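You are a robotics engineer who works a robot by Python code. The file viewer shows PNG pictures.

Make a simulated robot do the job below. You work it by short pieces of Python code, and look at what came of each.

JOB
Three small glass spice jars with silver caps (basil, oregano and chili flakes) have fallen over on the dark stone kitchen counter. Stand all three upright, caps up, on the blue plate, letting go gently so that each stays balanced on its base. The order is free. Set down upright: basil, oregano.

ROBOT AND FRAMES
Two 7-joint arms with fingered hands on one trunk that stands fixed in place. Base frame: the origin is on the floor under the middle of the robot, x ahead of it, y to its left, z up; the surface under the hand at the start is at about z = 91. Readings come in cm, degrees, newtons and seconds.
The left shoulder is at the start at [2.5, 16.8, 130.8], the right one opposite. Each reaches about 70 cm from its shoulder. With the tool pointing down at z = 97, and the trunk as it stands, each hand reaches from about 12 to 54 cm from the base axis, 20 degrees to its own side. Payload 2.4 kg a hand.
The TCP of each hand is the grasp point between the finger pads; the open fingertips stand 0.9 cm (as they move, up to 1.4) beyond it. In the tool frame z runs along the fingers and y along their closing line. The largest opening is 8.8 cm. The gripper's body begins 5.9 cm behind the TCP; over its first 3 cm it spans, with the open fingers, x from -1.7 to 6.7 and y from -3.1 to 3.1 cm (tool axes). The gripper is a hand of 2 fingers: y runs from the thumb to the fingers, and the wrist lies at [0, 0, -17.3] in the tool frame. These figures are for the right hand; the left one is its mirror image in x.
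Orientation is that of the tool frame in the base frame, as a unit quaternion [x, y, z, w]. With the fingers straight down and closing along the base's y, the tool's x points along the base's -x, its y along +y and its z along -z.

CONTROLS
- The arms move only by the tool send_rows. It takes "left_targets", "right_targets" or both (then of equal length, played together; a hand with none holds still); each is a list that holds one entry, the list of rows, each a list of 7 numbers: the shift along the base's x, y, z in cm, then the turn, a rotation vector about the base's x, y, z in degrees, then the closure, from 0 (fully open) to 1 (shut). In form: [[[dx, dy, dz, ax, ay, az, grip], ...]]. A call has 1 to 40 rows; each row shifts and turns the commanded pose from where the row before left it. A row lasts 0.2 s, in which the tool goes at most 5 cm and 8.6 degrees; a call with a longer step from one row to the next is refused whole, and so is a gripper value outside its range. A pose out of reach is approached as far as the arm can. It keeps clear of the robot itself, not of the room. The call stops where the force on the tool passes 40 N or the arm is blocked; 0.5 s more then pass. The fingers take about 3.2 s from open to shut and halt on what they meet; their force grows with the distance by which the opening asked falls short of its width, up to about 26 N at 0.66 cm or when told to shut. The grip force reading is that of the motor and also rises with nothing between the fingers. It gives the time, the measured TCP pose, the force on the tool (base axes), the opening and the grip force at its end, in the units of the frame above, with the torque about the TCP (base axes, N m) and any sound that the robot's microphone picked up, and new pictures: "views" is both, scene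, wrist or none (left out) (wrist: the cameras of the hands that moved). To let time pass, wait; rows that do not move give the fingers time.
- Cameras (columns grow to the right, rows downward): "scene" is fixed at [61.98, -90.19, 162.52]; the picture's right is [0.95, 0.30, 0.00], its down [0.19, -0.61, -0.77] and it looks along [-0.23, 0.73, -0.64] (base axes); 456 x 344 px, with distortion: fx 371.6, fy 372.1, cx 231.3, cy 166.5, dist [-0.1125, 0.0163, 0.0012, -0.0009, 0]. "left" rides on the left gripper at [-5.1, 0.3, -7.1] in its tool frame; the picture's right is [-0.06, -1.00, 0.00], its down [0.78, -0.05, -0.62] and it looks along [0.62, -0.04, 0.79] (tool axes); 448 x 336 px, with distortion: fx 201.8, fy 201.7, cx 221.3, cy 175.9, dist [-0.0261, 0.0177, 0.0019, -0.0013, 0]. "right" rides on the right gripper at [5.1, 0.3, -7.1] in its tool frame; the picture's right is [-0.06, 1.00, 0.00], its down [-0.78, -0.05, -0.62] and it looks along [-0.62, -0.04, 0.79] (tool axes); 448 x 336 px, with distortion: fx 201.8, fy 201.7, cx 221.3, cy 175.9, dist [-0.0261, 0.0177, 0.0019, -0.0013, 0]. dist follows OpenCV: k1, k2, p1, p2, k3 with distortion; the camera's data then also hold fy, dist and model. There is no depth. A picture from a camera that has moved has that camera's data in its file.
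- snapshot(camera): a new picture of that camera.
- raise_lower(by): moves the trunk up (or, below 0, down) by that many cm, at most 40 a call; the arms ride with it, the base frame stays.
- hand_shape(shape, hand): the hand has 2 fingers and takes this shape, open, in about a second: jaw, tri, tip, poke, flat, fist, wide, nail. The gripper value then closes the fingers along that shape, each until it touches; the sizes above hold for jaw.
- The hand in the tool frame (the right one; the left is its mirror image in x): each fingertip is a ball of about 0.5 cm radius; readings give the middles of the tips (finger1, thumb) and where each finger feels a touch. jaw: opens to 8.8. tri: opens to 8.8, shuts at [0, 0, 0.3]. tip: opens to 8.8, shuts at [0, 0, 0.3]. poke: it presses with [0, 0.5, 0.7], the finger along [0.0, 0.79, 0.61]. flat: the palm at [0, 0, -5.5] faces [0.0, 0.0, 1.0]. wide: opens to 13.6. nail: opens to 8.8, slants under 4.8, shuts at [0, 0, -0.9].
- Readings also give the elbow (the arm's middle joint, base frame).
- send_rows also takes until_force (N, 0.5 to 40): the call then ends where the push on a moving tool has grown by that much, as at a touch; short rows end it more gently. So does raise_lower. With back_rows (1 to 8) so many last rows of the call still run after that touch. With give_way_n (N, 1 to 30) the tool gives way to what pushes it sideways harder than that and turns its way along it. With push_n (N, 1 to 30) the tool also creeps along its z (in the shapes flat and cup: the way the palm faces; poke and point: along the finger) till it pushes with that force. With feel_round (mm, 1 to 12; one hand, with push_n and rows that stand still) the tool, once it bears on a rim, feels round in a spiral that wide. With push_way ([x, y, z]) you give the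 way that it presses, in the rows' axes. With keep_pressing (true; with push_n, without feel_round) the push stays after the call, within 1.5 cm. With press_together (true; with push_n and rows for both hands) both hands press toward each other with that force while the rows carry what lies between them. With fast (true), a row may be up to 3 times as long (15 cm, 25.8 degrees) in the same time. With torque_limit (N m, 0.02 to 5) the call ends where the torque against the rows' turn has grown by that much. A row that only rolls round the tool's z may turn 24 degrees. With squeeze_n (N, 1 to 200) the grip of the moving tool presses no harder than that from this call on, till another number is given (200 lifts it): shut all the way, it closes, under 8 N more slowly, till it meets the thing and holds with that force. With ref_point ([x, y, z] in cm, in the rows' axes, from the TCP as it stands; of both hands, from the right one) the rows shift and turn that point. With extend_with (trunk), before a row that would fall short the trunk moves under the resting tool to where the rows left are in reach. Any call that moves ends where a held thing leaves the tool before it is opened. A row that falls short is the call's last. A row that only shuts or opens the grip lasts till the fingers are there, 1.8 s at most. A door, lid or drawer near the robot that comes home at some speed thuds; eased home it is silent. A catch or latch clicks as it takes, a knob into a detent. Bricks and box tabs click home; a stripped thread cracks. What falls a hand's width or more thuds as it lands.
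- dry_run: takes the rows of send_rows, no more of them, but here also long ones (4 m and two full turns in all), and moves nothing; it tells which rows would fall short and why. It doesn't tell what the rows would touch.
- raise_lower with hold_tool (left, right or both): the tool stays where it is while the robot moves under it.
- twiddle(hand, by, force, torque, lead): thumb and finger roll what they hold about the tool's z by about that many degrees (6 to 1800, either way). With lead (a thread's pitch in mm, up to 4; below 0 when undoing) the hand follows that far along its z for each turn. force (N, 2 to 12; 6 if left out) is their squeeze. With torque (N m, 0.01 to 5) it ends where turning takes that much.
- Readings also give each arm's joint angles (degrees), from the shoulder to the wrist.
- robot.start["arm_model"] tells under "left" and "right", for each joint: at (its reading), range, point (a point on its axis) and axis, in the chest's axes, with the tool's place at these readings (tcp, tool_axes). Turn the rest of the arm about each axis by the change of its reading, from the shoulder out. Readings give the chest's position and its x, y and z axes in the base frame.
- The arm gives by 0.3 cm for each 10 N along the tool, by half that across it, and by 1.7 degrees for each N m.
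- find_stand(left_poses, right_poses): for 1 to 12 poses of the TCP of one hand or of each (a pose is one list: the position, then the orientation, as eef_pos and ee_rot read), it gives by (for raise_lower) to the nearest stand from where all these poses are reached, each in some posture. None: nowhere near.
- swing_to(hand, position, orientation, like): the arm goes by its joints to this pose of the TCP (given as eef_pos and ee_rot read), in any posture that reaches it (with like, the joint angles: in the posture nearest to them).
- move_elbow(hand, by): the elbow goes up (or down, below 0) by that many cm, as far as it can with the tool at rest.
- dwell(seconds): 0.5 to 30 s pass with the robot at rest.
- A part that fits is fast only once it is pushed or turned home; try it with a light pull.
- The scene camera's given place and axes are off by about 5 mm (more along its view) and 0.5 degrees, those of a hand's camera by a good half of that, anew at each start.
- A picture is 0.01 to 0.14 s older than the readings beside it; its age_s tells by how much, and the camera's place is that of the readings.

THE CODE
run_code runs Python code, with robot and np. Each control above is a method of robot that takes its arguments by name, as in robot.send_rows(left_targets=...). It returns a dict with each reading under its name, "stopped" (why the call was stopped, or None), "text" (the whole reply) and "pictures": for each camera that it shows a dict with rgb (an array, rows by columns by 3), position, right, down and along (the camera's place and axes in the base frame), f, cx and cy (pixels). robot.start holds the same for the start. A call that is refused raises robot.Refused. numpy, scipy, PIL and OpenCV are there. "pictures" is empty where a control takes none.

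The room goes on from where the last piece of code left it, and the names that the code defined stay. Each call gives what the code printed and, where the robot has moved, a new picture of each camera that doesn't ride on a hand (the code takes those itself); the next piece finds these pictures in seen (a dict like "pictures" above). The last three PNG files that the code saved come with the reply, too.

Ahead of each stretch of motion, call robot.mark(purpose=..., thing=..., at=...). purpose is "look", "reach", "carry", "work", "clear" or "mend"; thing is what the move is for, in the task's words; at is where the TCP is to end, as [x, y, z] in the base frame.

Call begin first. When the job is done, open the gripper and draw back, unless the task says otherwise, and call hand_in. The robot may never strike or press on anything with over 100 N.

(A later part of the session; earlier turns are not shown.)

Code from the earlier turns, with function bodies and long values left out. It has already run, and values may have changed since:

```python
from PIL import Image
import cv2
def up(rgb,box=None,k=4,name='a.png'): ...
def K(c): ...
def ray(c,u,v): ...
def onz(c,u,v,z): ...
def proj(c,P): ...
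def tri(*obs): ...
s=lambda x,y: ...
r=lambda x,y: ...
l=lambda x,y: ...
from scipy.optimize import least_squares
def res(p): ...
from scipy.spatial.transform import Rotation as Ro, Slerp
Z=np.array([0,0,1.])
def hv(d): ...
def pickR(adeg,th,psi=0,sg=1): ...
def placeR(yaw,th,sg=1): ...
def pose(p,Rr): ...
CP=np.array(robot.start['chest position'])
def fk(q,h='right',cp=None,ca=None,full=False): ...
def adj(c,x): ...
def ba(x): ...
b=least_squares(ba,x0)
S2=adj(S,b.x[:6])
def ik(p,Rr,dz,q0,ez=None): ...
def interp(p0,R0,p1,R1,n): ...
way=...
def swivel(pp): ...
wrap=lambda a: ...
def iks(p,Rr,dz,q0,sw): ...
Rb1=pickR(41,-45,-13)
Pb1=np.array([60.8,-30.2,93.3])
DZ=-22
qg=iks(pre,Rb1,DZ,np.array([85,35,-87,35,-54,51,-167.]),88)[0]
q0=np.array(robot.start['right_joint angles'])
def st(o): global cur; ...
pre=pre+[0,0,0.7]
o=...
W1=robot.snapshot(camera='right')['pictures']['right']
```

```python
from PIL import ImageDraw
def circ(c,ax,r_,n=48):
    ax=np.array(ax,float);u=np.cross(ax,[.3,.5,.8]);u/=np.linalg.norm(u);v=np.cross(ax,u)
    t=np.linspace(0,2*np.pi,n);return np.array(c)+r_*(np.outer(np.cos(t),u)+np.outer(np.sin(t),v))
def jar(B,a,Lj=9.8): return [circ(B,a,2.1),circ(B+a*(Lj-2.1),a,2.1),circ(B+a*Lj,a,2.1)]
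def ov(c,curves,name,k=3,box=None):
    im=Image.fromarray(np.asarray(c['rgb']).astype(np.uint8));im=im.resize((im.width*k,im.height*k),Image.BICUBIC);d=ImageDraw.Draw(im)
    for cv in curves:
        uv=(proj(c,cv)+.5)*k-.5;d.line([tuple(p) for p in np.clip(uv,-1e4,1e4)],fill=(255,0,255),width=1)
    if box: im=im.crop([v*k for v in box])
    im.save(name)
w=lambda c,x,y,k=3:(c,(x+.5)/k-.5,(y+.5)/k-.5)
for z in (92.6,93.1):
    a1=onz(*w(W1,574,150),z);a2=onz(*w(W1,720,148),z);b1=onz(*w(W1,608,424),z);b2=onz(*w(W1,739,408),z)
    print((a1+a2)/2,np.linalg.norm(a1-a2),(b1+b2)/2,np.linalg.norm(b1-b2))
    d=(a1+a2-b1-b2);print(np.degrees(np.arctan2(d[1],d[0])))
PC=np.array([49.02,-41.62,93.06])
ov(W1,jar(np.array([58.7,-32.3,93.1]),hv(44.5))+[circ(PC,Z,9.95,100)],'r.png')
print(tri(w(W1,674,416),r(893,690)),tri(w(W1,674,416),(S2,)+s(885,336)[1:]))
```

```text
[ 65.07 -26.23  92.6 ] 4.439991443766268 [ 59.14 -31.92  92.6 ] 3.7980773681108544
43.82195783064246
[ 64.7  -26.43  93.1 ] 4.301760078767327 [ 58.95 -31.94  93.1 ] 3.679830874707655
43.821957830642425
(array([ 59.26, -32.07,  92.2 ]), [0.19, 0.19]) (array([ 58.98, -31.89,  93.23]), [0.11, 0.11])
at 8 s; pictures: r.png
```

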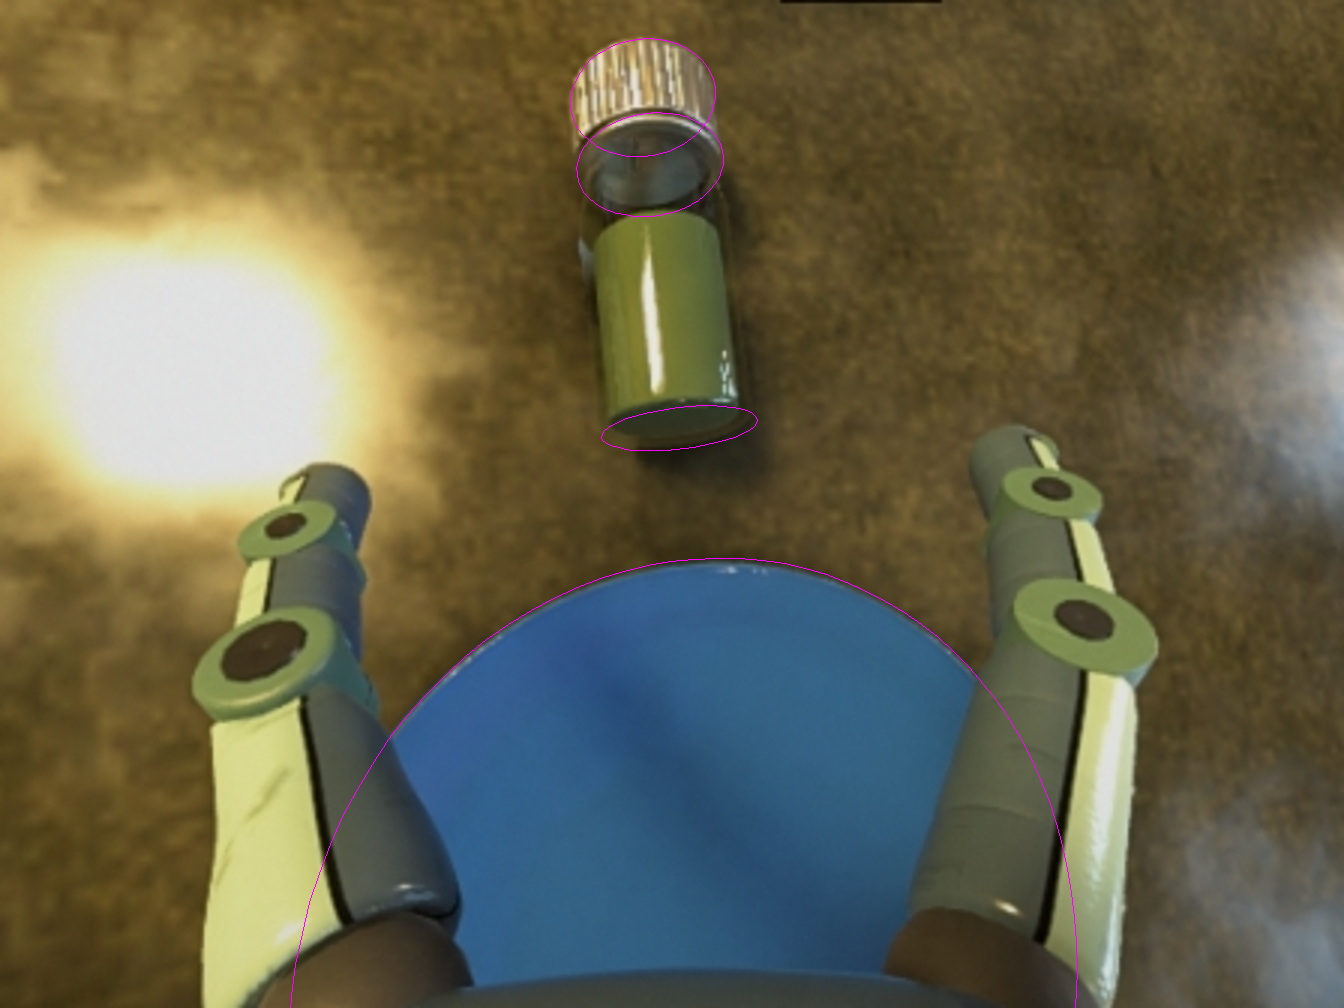

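```python
from scipy.ndimage import gaussian_filter1d
G=0.0
def now(): return np.array(cur['right_eef_pos']),Ro.from_quat(cur['right_ee_rot'])
def plan(wps,v=2.5,wd=7.5,start=None,g0=None,sm=0.9):
    p,Rr=now() if start is None else start
    g=G if g0 is None else g0
    D=[np.r_[p,Rr.as_quat(),g]];N=20
    for wp in wps:
        p1,R1,g1=wp[:3];vv=wp[3] if len(wp)>3 else v
        p1=np.array(p1,float);R1=Rr if R1 is None else R1;g1=g if g1 is None else g1
        n=max(np.linalg.norm(p1-p)/vv,np.degrees((R1*Rr.inv()).magnitude())/wd,abs(g1-g)*16,.2)
        m=int(np.ceil(n*N))
        for i,(pp,RR) in enumerate(interp(p,Rr,p1,R1,m)):
            qq=RR.as_quat()
            if qq@D[-1][3:7]<0:qq=-qq
            D.append(np.r_[pp,qq,g+(g1-g)*(i+1)/m])
        p,Rr,g=p1,R1,g1
    pad=int(np.ceil(2*sm*N))
    D=np.array([D[0]]*pad+D+[D[-1]]*pad);E=gaussian_filter1d(D,sm*N,axis=0,mode='nearest',truncate=2)
    E=E[pad//2:len(E)-pad//2];E[0]=D[0];E[-1]=D[-1]
    idx=np.round(np.linspace(0,len(E)-1,int(np.ceil((len(E)-1)/N))+1)).astype(int);E=E[idx]
    rows=[]
    for a,b_ in zip(E[:-1],E[1:]):
        rv=np.degrees((Ro.from_quat(b_[3:7])*Ro.from_quat(a[3:7]).inv()).as_rotvec())
        rows.append([float(x) for x in np.r_[b_[:3]-a[:3],rv,np.clip(b_[7],0,1)]])
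    global lastpath;lastpath=E
    return rows
def send(rows,**k):
    global G
    o=st(robot.send_rows(right_targets=[rows],**k));G=rows[-1][6];return o
def dry(rows): print(len(rows),robot.dry_run(right_targets=[rows])['text'])
def snap(name='r.png',k=3):
    c=robot.snapshot(camera='right')['pictures']['right'];up(c['rgb'],None,k,name);return c
Bb=np.array([58.75,-32.17,93.1])
Rb1=pickR(44,-45,-12);Pb1=Bb+4*hv(44)+[0,0,.1]
rows=plan([(Pb1-3.5*Rb1.apply(Z),Rb1,.27),(Pb1,Rb1,.27,1.2)])
dry(rows)
```

```text
10 every row is in reach
right fingertips at the last pose, as now bent (base frame): [[65.3, -32.7, 93.9], [58.5, -25.8, 91.8]]
at 8 s; pictures: scene
```

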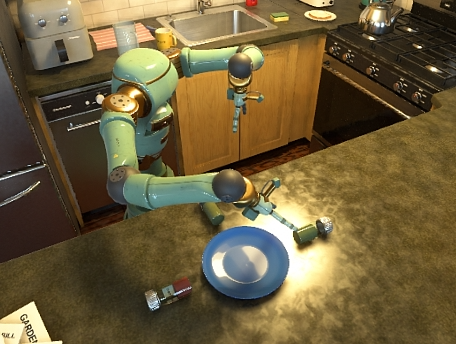

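```python
robot.mark(purpose='reach',thing='basil jar',at=Pb1.tolist())
o=send(rows);print(o['right_fingertips'])
if o['stopped'] is None and np.linalg.norm(o['right_force'])<4:
    o=send([[0,0,0,0,0,0,.75]],squeeze_n=16)
print(o['text'][o['text'].find('right_eef'):])
W2=snap()
```

```text
stopped None | pos [61.7, -29.34, 93.18] q [79.7, 42.5, -59.5, 46.9, -85.0, 56.8, -145.8] elb [25.84, -33.28, 103.98] F [0.3, -0.2, 0.4] T [0.05, 0.01, -0.01] open 6.41 gf 0.0
[[0.0, 3.73, 0.23], [0.0, -3.81, 0.44]]
stopped None | pos [61.75, -29.37, 93.03] q [79.8, 42.2, -59.4, 46.2, -84.9, 56.9, -146.3] elb [25.62, -33.41, 104.11] F [-0.1, 0.1, -0.8] T [0.05, 0.01, 0.03] open 3.2 gf 16.4
right_eef_pos: [61.75, -29.37, 93.03]
right_ee_rot: [0.837, 0.381, 0.389, -0.05]
right_force: [-0.1, 0.1, -0.8]
right_mean force: [-0.03, 0.09, -0.02]
right_wrist_torque: [0.05, 0.01, 0.03]
right_opening: 3.2
right_finger_force: 16.4
right_shape: jaw
right_fingertips: [[-0.03, 1.9, 0.33], [0.03, -2.28, 0.3]]
right_touch: [[0.03, 1.69, 0.26], [0.02, -2.16, 0.36]]
right_joint angles: [79.8, 42.2, -59.4, 46.2, -84.9, 56.9, -146.3]
right_elbow: [25.62, -33.41, 104.11]
right joints allow a turn about the tool's z of: [320.0, -20.0]
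trunk travel left (down, up): [-31.7, 53.3]
chest position: [2.99, -0.24, 108.83]
chest axes: [[0.9941, 0.0001, -0.1083], [0.0, 1.0, 0.0013], [0.1083, -0.0013, 0.9941]]
at 12 s; pictures: scene, r.png
```

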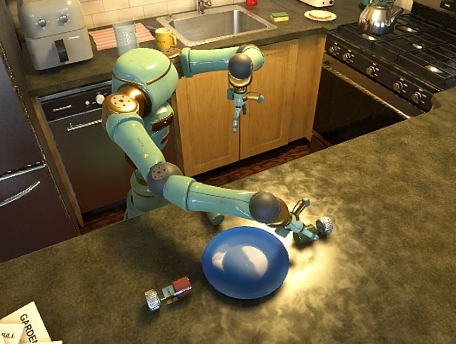

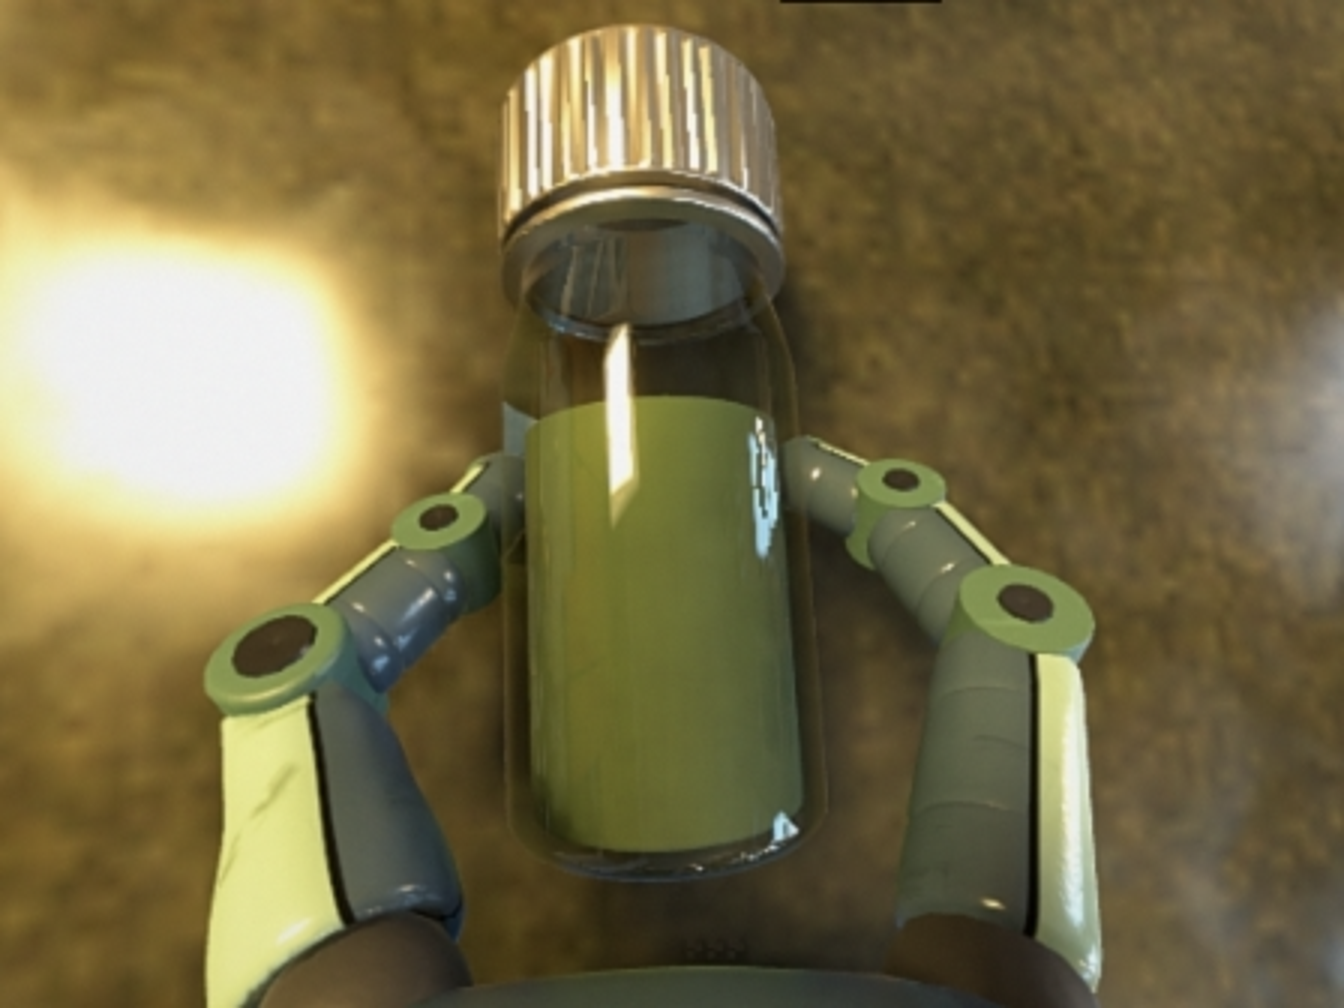

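```python
def dline(ob,B,a):
    o,d=ray(*ob);n=np.cross(d,a);return abs((o-B)@n)/np.linalg.norm(n)
capE=[w(W1,571,105),w(W1,574,150),w(W1,715,100),w(W1,720,148),w(W2,501,130),w(W2,499,230),w(W2,775,150),w(W2,783,235)]
filE=[w(W1,596,250),w(W1,607,415),w(W1,720,240),w(W1,738,400),w(W2,525,450),w(W2,531,790),w(W2,781,440),w(W2,803,790)]
glE=[w(W2,502,600),w(W2,507,810),w(W2,797,400),w(W2,827,780)]
def e(x):
    a=hv(x[2])+Z*x[6];a/=np.linalg.norm(a);B=Bb+x[0]*hv(134)+Z*x[1]
    return [dline(o,B,a)-x[3] for o in capE]+[dline(o,B,a)-x[4] for o in filE]+[dline(o,B,a)-x[5] for o in glE]
o=least_squares(e,[0,0,44,2.1,1.8,2.1,0]);print(o.x,o.fun)
ov(W2,jar(Bb,hv(44)),'r.png')
p,Rr=now()
Pd=np.array([47.3,-24.3,93.1]);Rd=pickR(55,-45,0)
wp=[(p+[-1,.5,3],None,None,1.5),(Pd+[0,0,3],Rd,None),(Pd+[0,0,.6],Rd,None,1.2)]
dry(plan(wp))
dry(plan(wp+[(Pd+hv(55)*.8,pickR(55,28),None)]))
```

```text
[-0.17 -0.47 44.16  2.18  1.88  2.26 -0.01] [ 0.02  0.05 -0.1  -0.13 -0.05  0.    0.1   0.11 -0.02  0.09 -0.14 -0.17
 -0.01  0.01  0.15  0.1  -0.04 -0.05  0.04  0.04]
12 every row is in reach
right fingertips at the last pose, as now bent (base frame): [[48.9, -25.3, 93.6], [45.5, -22.9, 93.6]]
22 every row is in reach
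right fingertips at the last pose, as now bent (base frame): [[49.2, -24.9, 92.9], [45.7, -22.5, 92.9]]
at 12 s; pictures: scene, r.png
```

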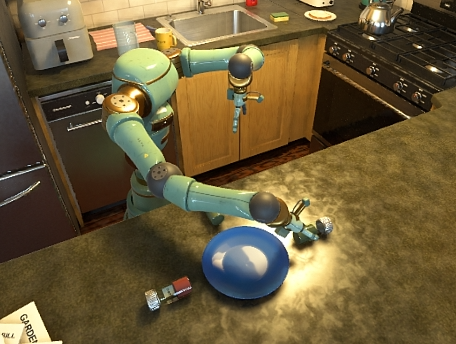

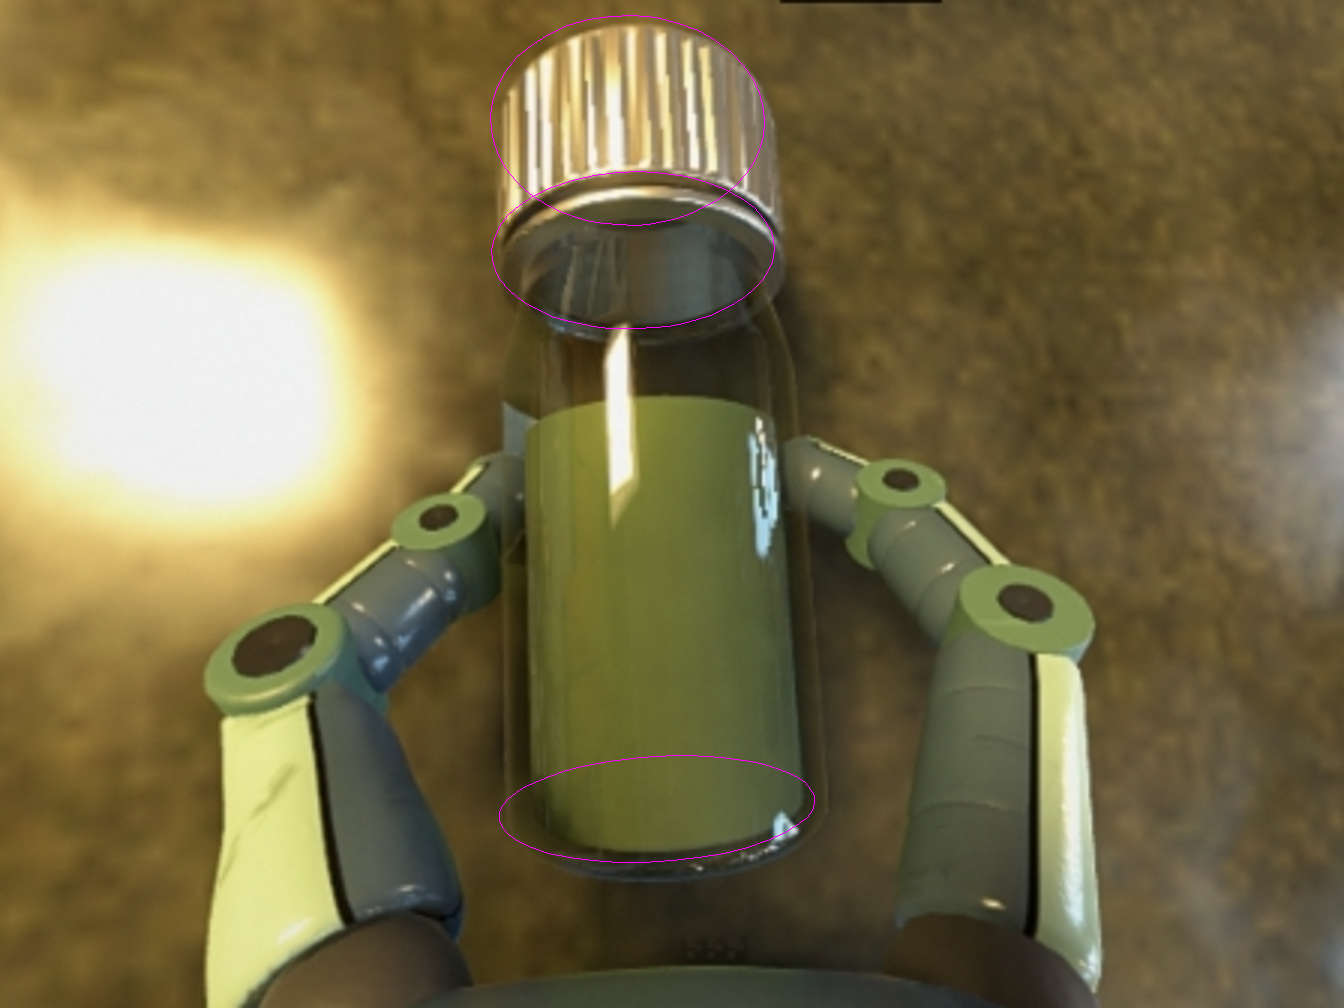

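```python
robot.mark(purpose='carry',thing='basil jar',at=Pd.tolist())
wp=[(p+[-1,.5,2.8],None,None,1.5),(Pd+[1,0,2.8],Rd,None),(Pd+[0,0,.8],Rd,None,1.2)]
o=send(plan(wp))
print(o['right_fingertips'],o.get('right_touch'))
W3=snap()
```

```text
stopped None | pos [47.27, -24.17, 94.16] q [66.7, 68.6, -56.8, 94.7, -73.3, 58.7, -128.7] elb [15.75, -41.23, 104.16] F [0.3, -0.3, -1.6] T [-0.02, 0.01, -0.02] open 3.15 gf 16.2
[[-0.03, 1.9, 0.33], [0.03, -2.28, 0.3]] [[0.02, 1.71, 0.36], [0.05, -2.01, 0.26]]
at 15 s; pictures: scene, r.png
```

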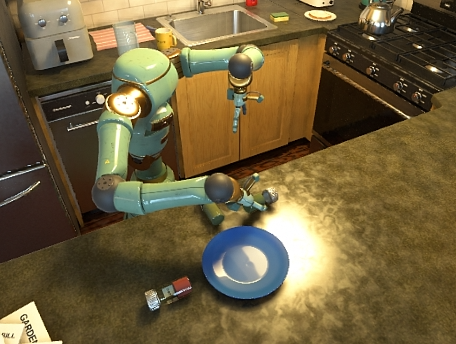

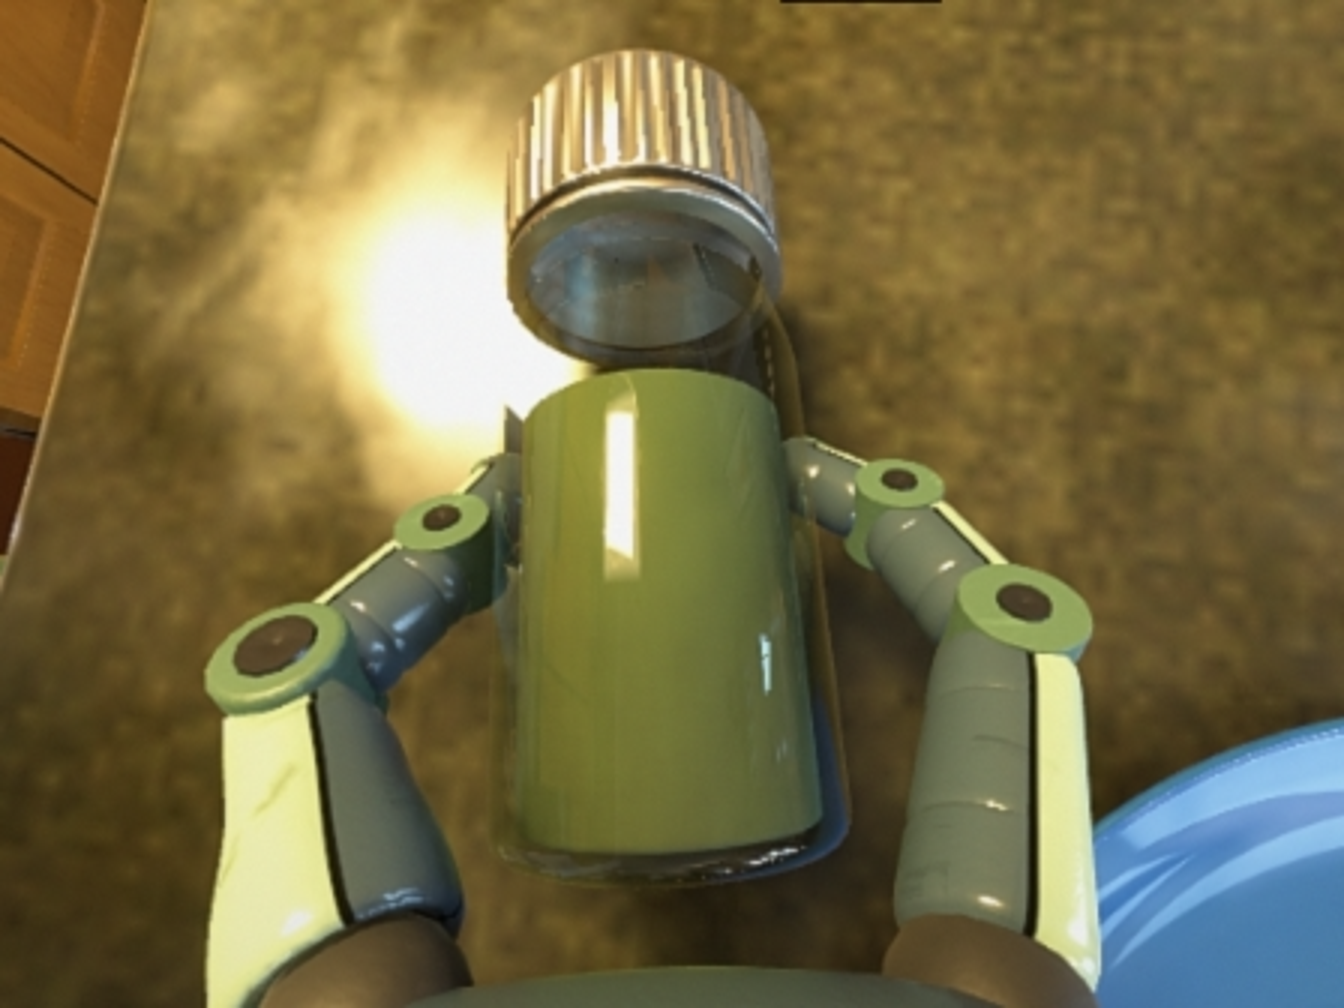

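```python
robot.mark(purpose='carry',thing='basil jar',at=Pd.tolist())
o=send([[0,0,-.28,0,0,0,G]]*4,until_force=4)
W4=snap('a.png',2)
p,Rr=now()
if p[2]<93.5:
    Pb2=p+hv(55)*1.9;Pb2[2]=93.15;Rb2=pickR(55,25)
    rows=[[0,0,0,0,0,0,.3]]+plan([(Pb2,Rb2,.27)],g0=.3)
    dry(rows)
```

```text
stopped None | pos [47.3, -24.42, 92.9] q [65.0, 68.6, -57.1, 94.3, -73.2, 57.2, -130.1] elb [15.69, -41.26, 103.58] F [-1.2, 0.0, -0.1] T [0.04, 0.01, -0.05] open 3.15 gf 15.7
13 every row is in reach
right fingertips at the last pose, as now bent (base frame): [[49.8, -24.0, 92.8], [46.4, -21.6, 92.8]]
at 16 s; pictures: scene, a.png
```

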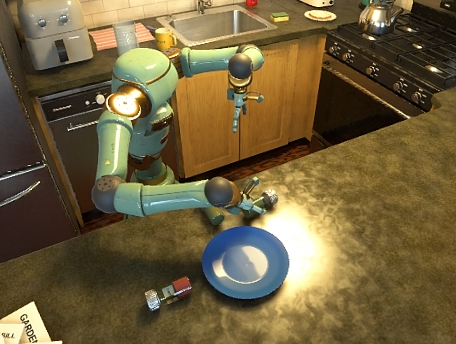

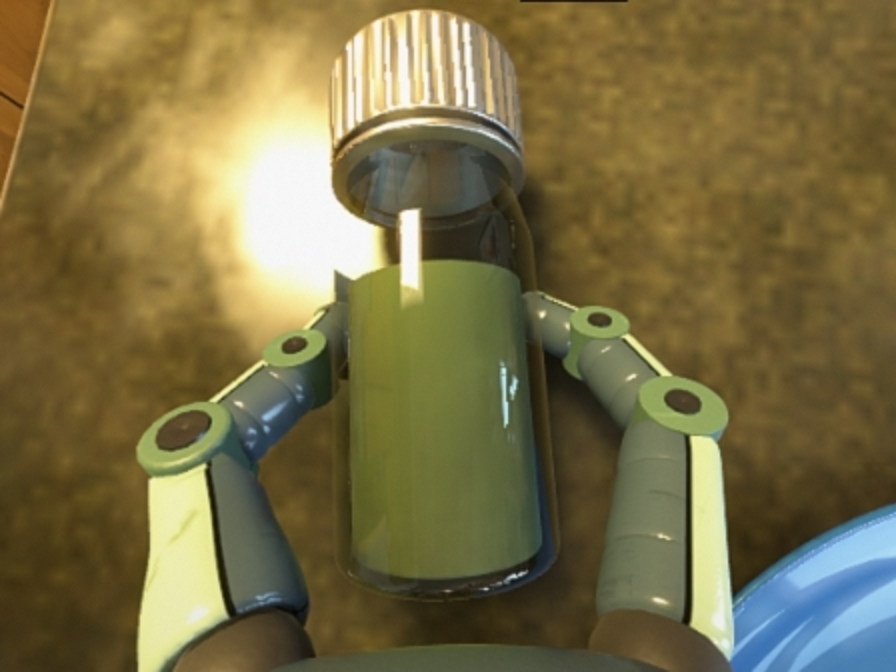

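```python
Pb2=p+hv(55)*2.0;Pb2[2]=93.05
robot.mark(purpose='reach',thing='basil jar',at=Pb2.tolist())
rows=[[0,0,-.12,0,0,0,.68],[0,0,0,0,0,0,.38]]+plan([(Pb2,Rb2,.3)],g0=.38,start=(p-[0,0,.12],Rr))
o=send(rows)
W5=snap()
```

```text
stopped None | pos [48.33, -22.71, 93.08] q [99.6, 28.9, -96.4, 61.0, -95.2, 110.5, -114.7] elb [29.51, -27.36, 110.17] F [-0.3, -0.6, 0.3] T [0.0, 0.02, -0.02] open 6.14 gf 0.1
at 21 s; pictures: scene, r.png
```

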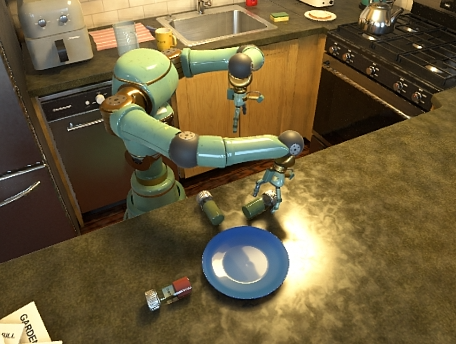

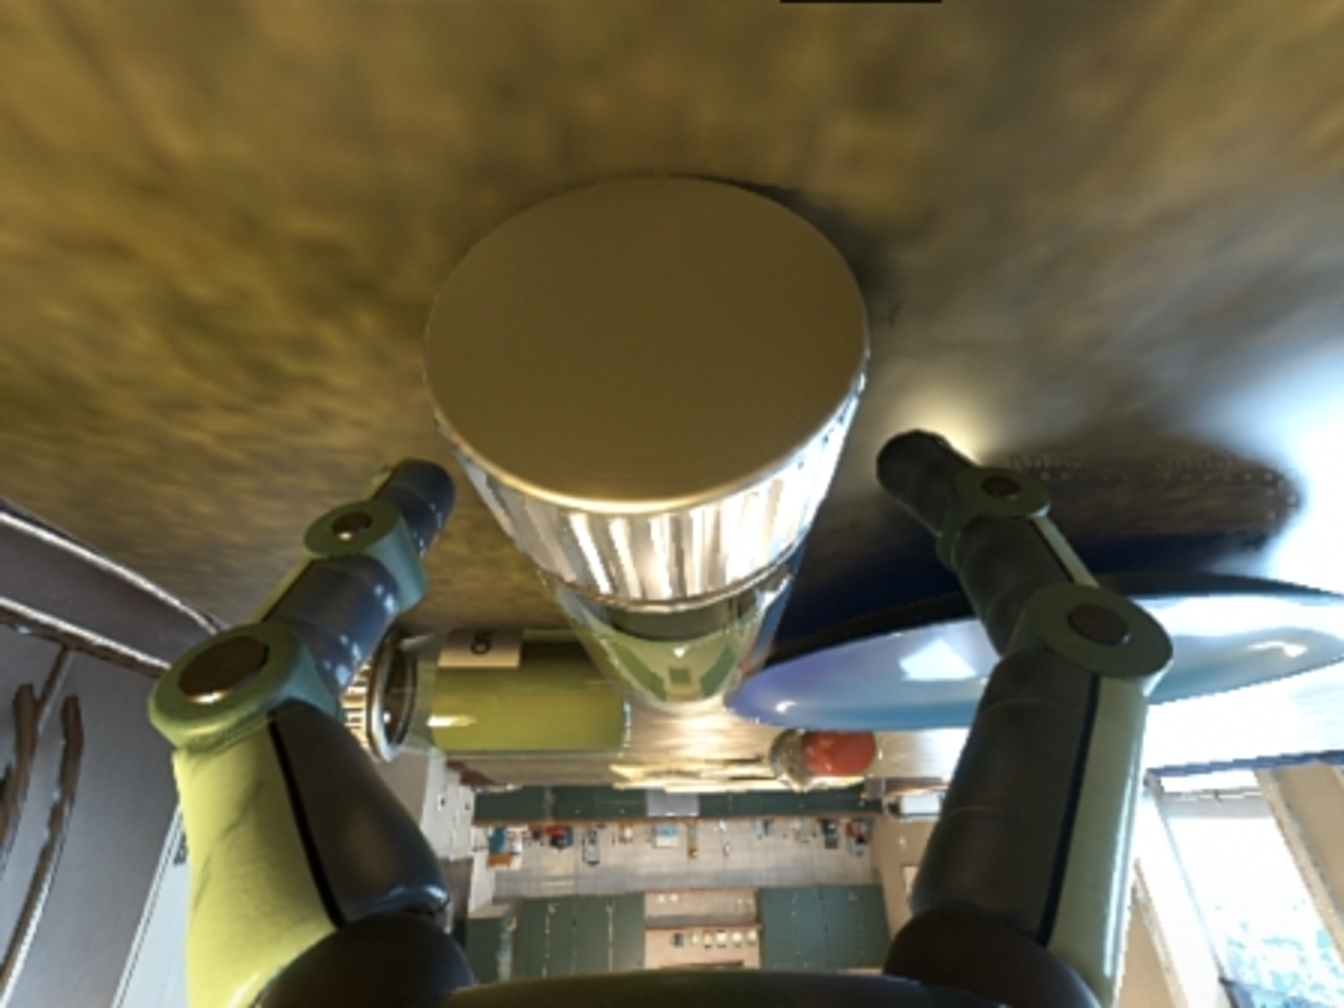

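```python
def cdist(ob,C,a):
    o,d=ray(*ob);X=o+d*((C-o)@a)/(d@a);return np.linalg.norm(X-C)
top=[w(W5,*q) for q in [(424,350),(470,240),(560,190),(660,176),(760,195),(835,260),(868,345),(835,430),(750,490),(640,513),(540,497),(455,445)]]
for rc in (2.05,2.1,2.15):
    o=least_squares(lambda x:[cdist(ob,x,hv(55))-rc for ob in top],[50.5,-19.5,93]);p,Rr=now()
    print(o.x,(o.x-p)@hv(55),(o.x-p)@hv(145),np.abs(o.fun).max())
C=o.x
ov(W5,jar(C-9.8*hv(55),hv(55))+[circ(PC,Z,9.95,100)]+jar(np.array([39.6,-32.5,93]),hv(136))+jar(np.array([39.5,-51.3,93]),hv(-133)),'r.png')
```

```text
[ 50.37 -19.94  93.03] 3.4351690850541923 -0.08332908856320163 0.08679998033433334
[ 50.3  -20.02  92.93] 3.3362034465936956 -0.07397765499203737 0.08891705314213727
[ 50.24 -20.1   92.82] 3.237237809112933 -0.0646262210607688 0.09103412601002825
at 21 s; pictures: r.png
```

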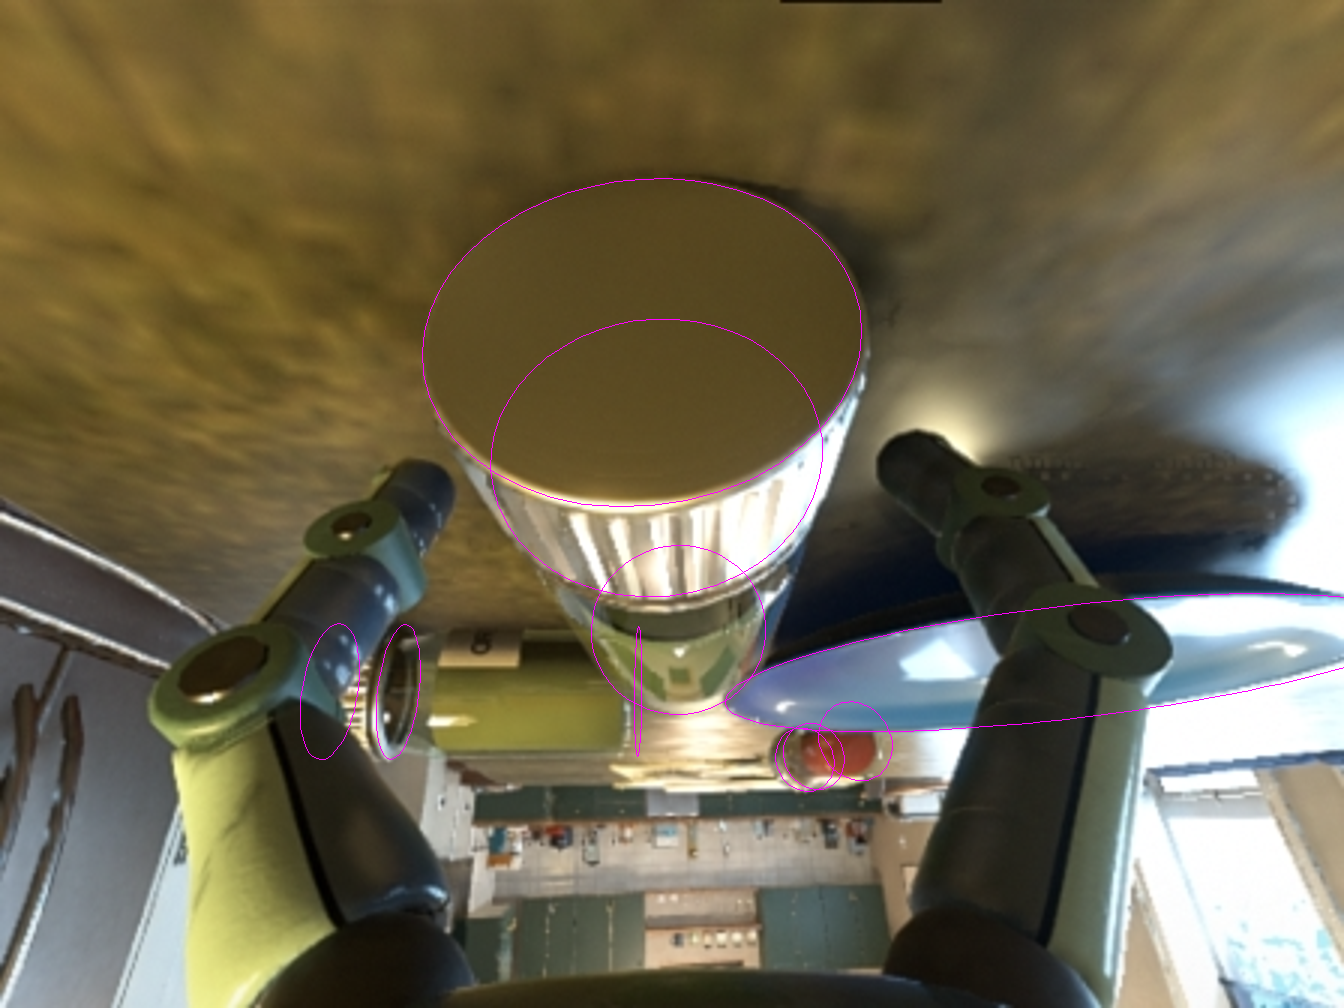

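```python
d=-hv(55)*.35
robot.mark(purpose='reach',thing='basil jar',at=(p+2*d).tolist())
o=send([[d[0],d[1],0,0,0,0,.36],[d[0],d[1],0,0,0,0,.42],[0,0,0,0,0,0,.8]],squeeze_n=22)
print(o['right_fingertips'],o.get('right_touch'))
W6=snap();g6=now()
def mid(R0,R1,t): return Ro.from_rotvec((R1*R0.inv()).as_rotvec()*t)*R0
p,Rr=now()
Tb=PC+3.1*hv(5);Tb[2]=99.3;Rp=placeR(0,25)
rows=plan([(p+[0,-1,4.5],mid(Rr,Rp,.15),None,1.8),([51.2,-35,102.3],mid(Rr,Rp,.75),None),(Tb+[0,0,1.5],Rp,None),(Tb,Rp,None,1.2)])
dry(rows)
```

```text
stopped None | pos [48.14, -23.19, 93.03] q [101.8, 30.3, -100.9, 63.3, -91.8, 108.3, -114.0] elb [29.26, -28.16, 111.0] F [0.3, -0.8, 0.1] T [0.02, 0.0, -0.01] open 3.14 gf 22.2
[[-0.01, 1.99, 0.31], [0.0, -2.09, 0.22]] [[0.0, 1.75, 0.2], [-0.01, -1.77, 0.16]]
18 every row is in reach
right fingertips at the last pose, as now bent (base frame): [[52.2, -43.4, 99.2], [52.2, -39.3, 99.2]]
at 23 s; pictures: scene, r.png
```

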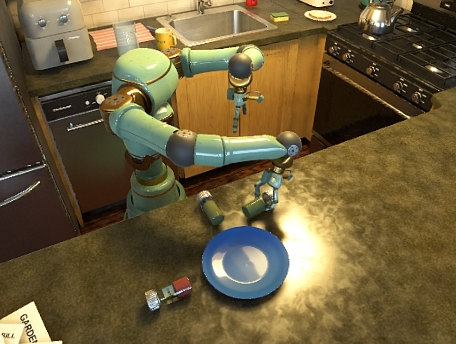

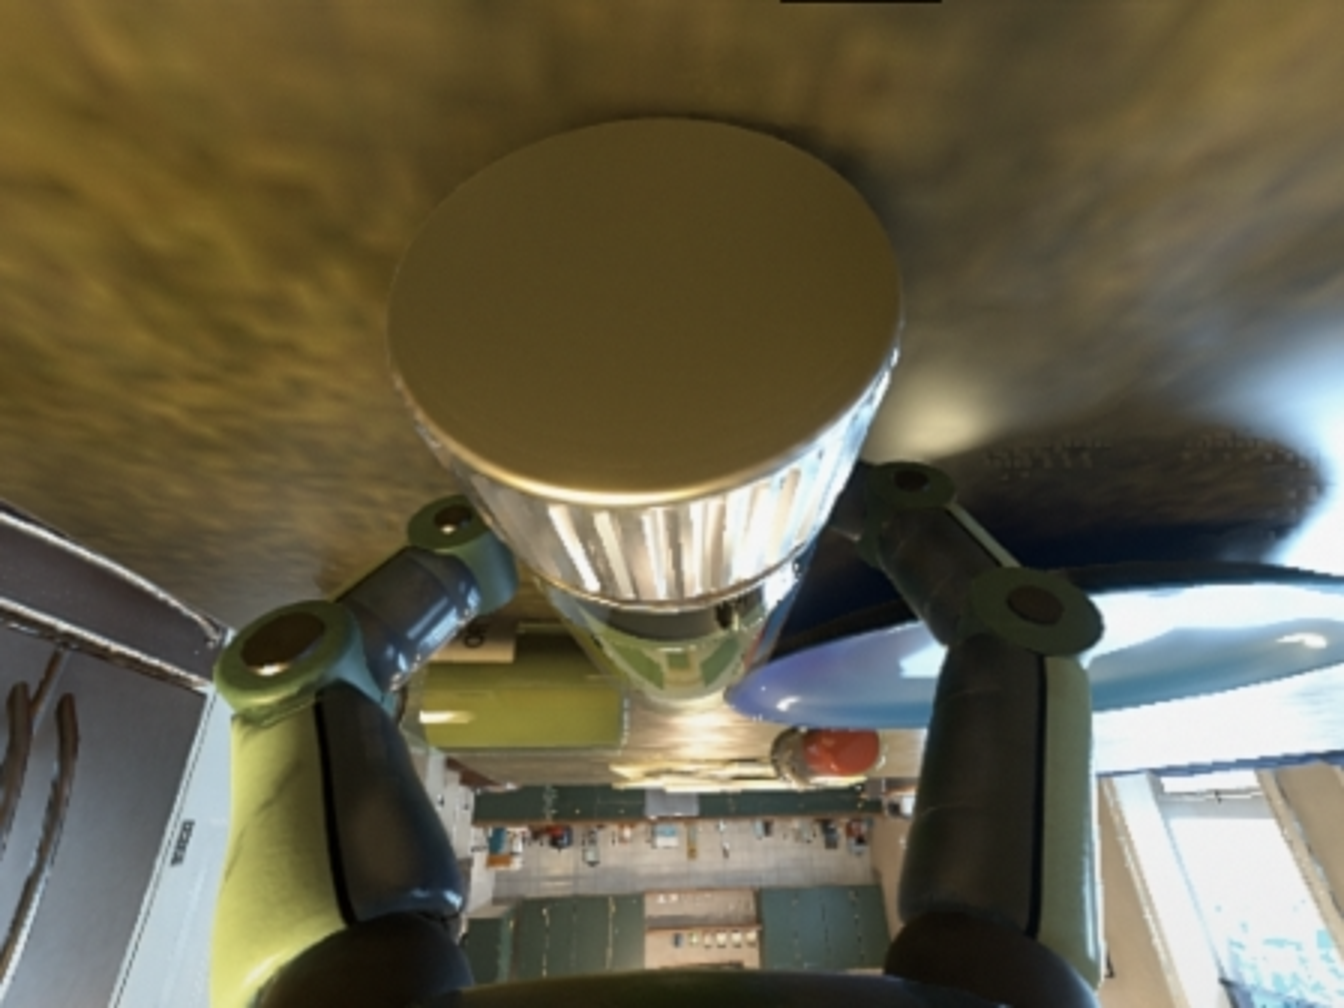

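```python
robot.mark(purpose='carry',thing='basil jar',at=[Tb[0],Tb[1],97.3])
o=send(rows);print(o['right_fingertips'],o.get('right_touch'),o['chest position'])
W7=snap()
def ssnap(box=(170,150,330,310),k=6):
    c=adj(robot.snapshot(camera='scene')['pictures']['scene'],b.x[:6]);up(c['rgb'],box,k,'s.png');return c
S7=ssnap()
```

```text
stopped None | pos [51.93, -41.49, 99.2] q [93.3, 82.6, -90.6, 93.4, -116.0, 24.3, -62.1] elb [10.77, -43.18, 108.23] F [-0.1, 0.6, -1.9] T [-0.01, 0.02, -0.01] open 3.14 gf 22.5
[[-0.01, 1.99, 0.31], [0.03, -2.02, 0.17]] [[0.01, 1.76, 0.14], [-0.02, -1.81, 0.21]] [2.99, -0.31, 108.86]
at 27 s; pictures: scene, r.png, s.png
```

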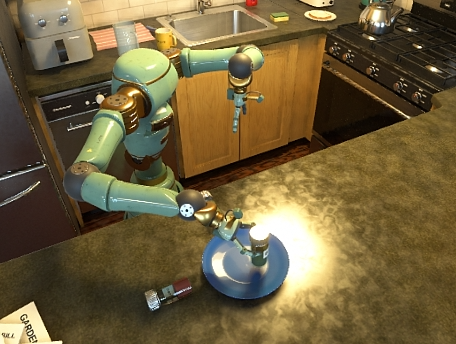

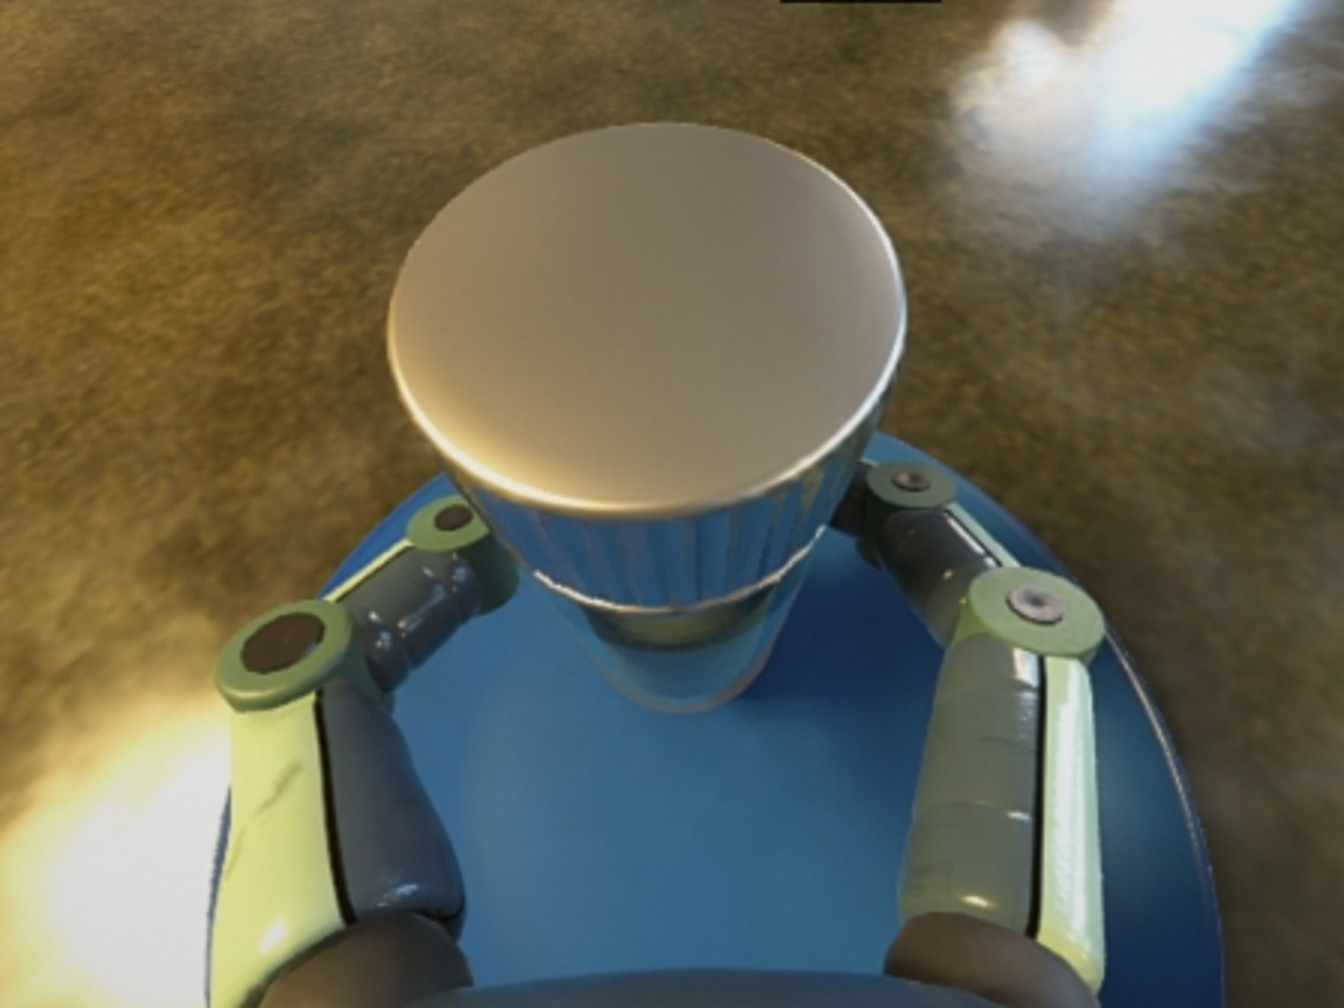

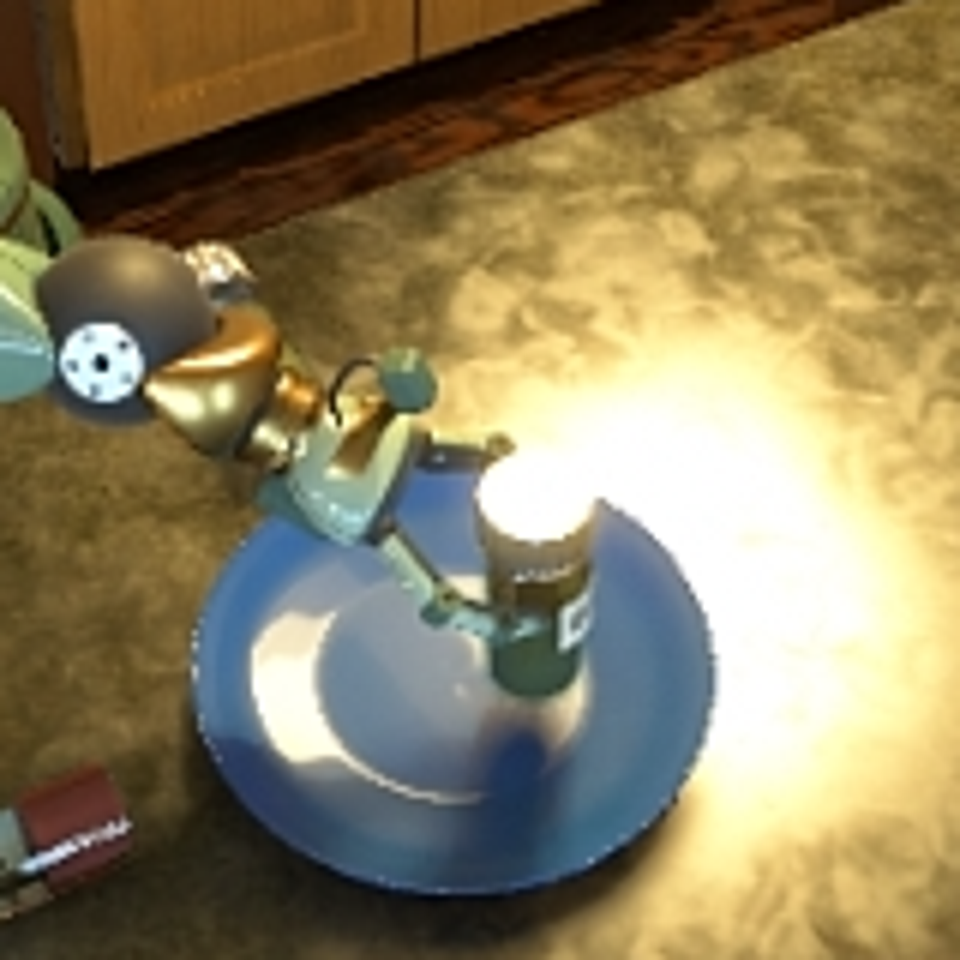

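```python
p,Rr=now();e_=(Tb-p)/3
rows=[[e_[0]*.5,e_[1],-.4,0,0,0,G]]*3+[[0,0,-.14,0,0,0,G]]*11
o=send(rows,until_force=3);print(o['text'][:300])
W8=robot.snapshot(camera='right')['pictures']['right']
ov(W8,[circ(PC,Z,9.95,100),circ([PC[0],PC[1],91.4],Z,5.25,100)],'r.png');S8=ssnap()
```

```text
stopped stopped in row 11 (right hand): the force on the tool changed by as much as was asked; the commanded pose now lies on the row's line, as far along as the tool got | pos [52.06, -41.32, 97.33] q [90.2, 81.8, -91.0, 92.8, -121.2, 21.3, -57.1] elb [10.88, -43.12, 107.81] F [1.4, -0.2, 2.2] T [0.0, 0.0, -0.02] open 3.14 gf 22.3
clock: 29.8
left_eef_pos: [35.7, -2.79, 103.63]
left_ee_rot: [0.0, 1.0, 0.001, -0.002]
left_force: [0.3, -0.2, 0.2]
left_wrist_torque: [0.03, 0.0, -0.03]
left_opening: 8.78
left_finger_force: 0.1
left_shape: jaw
left_fingertips: [[0.02, 4.93, 0.31], [0.0, -5.0, 0.31]]
left_joint angles: [103.7, 13.7
at 30 s; pictures: scene, r.png, s.png
```

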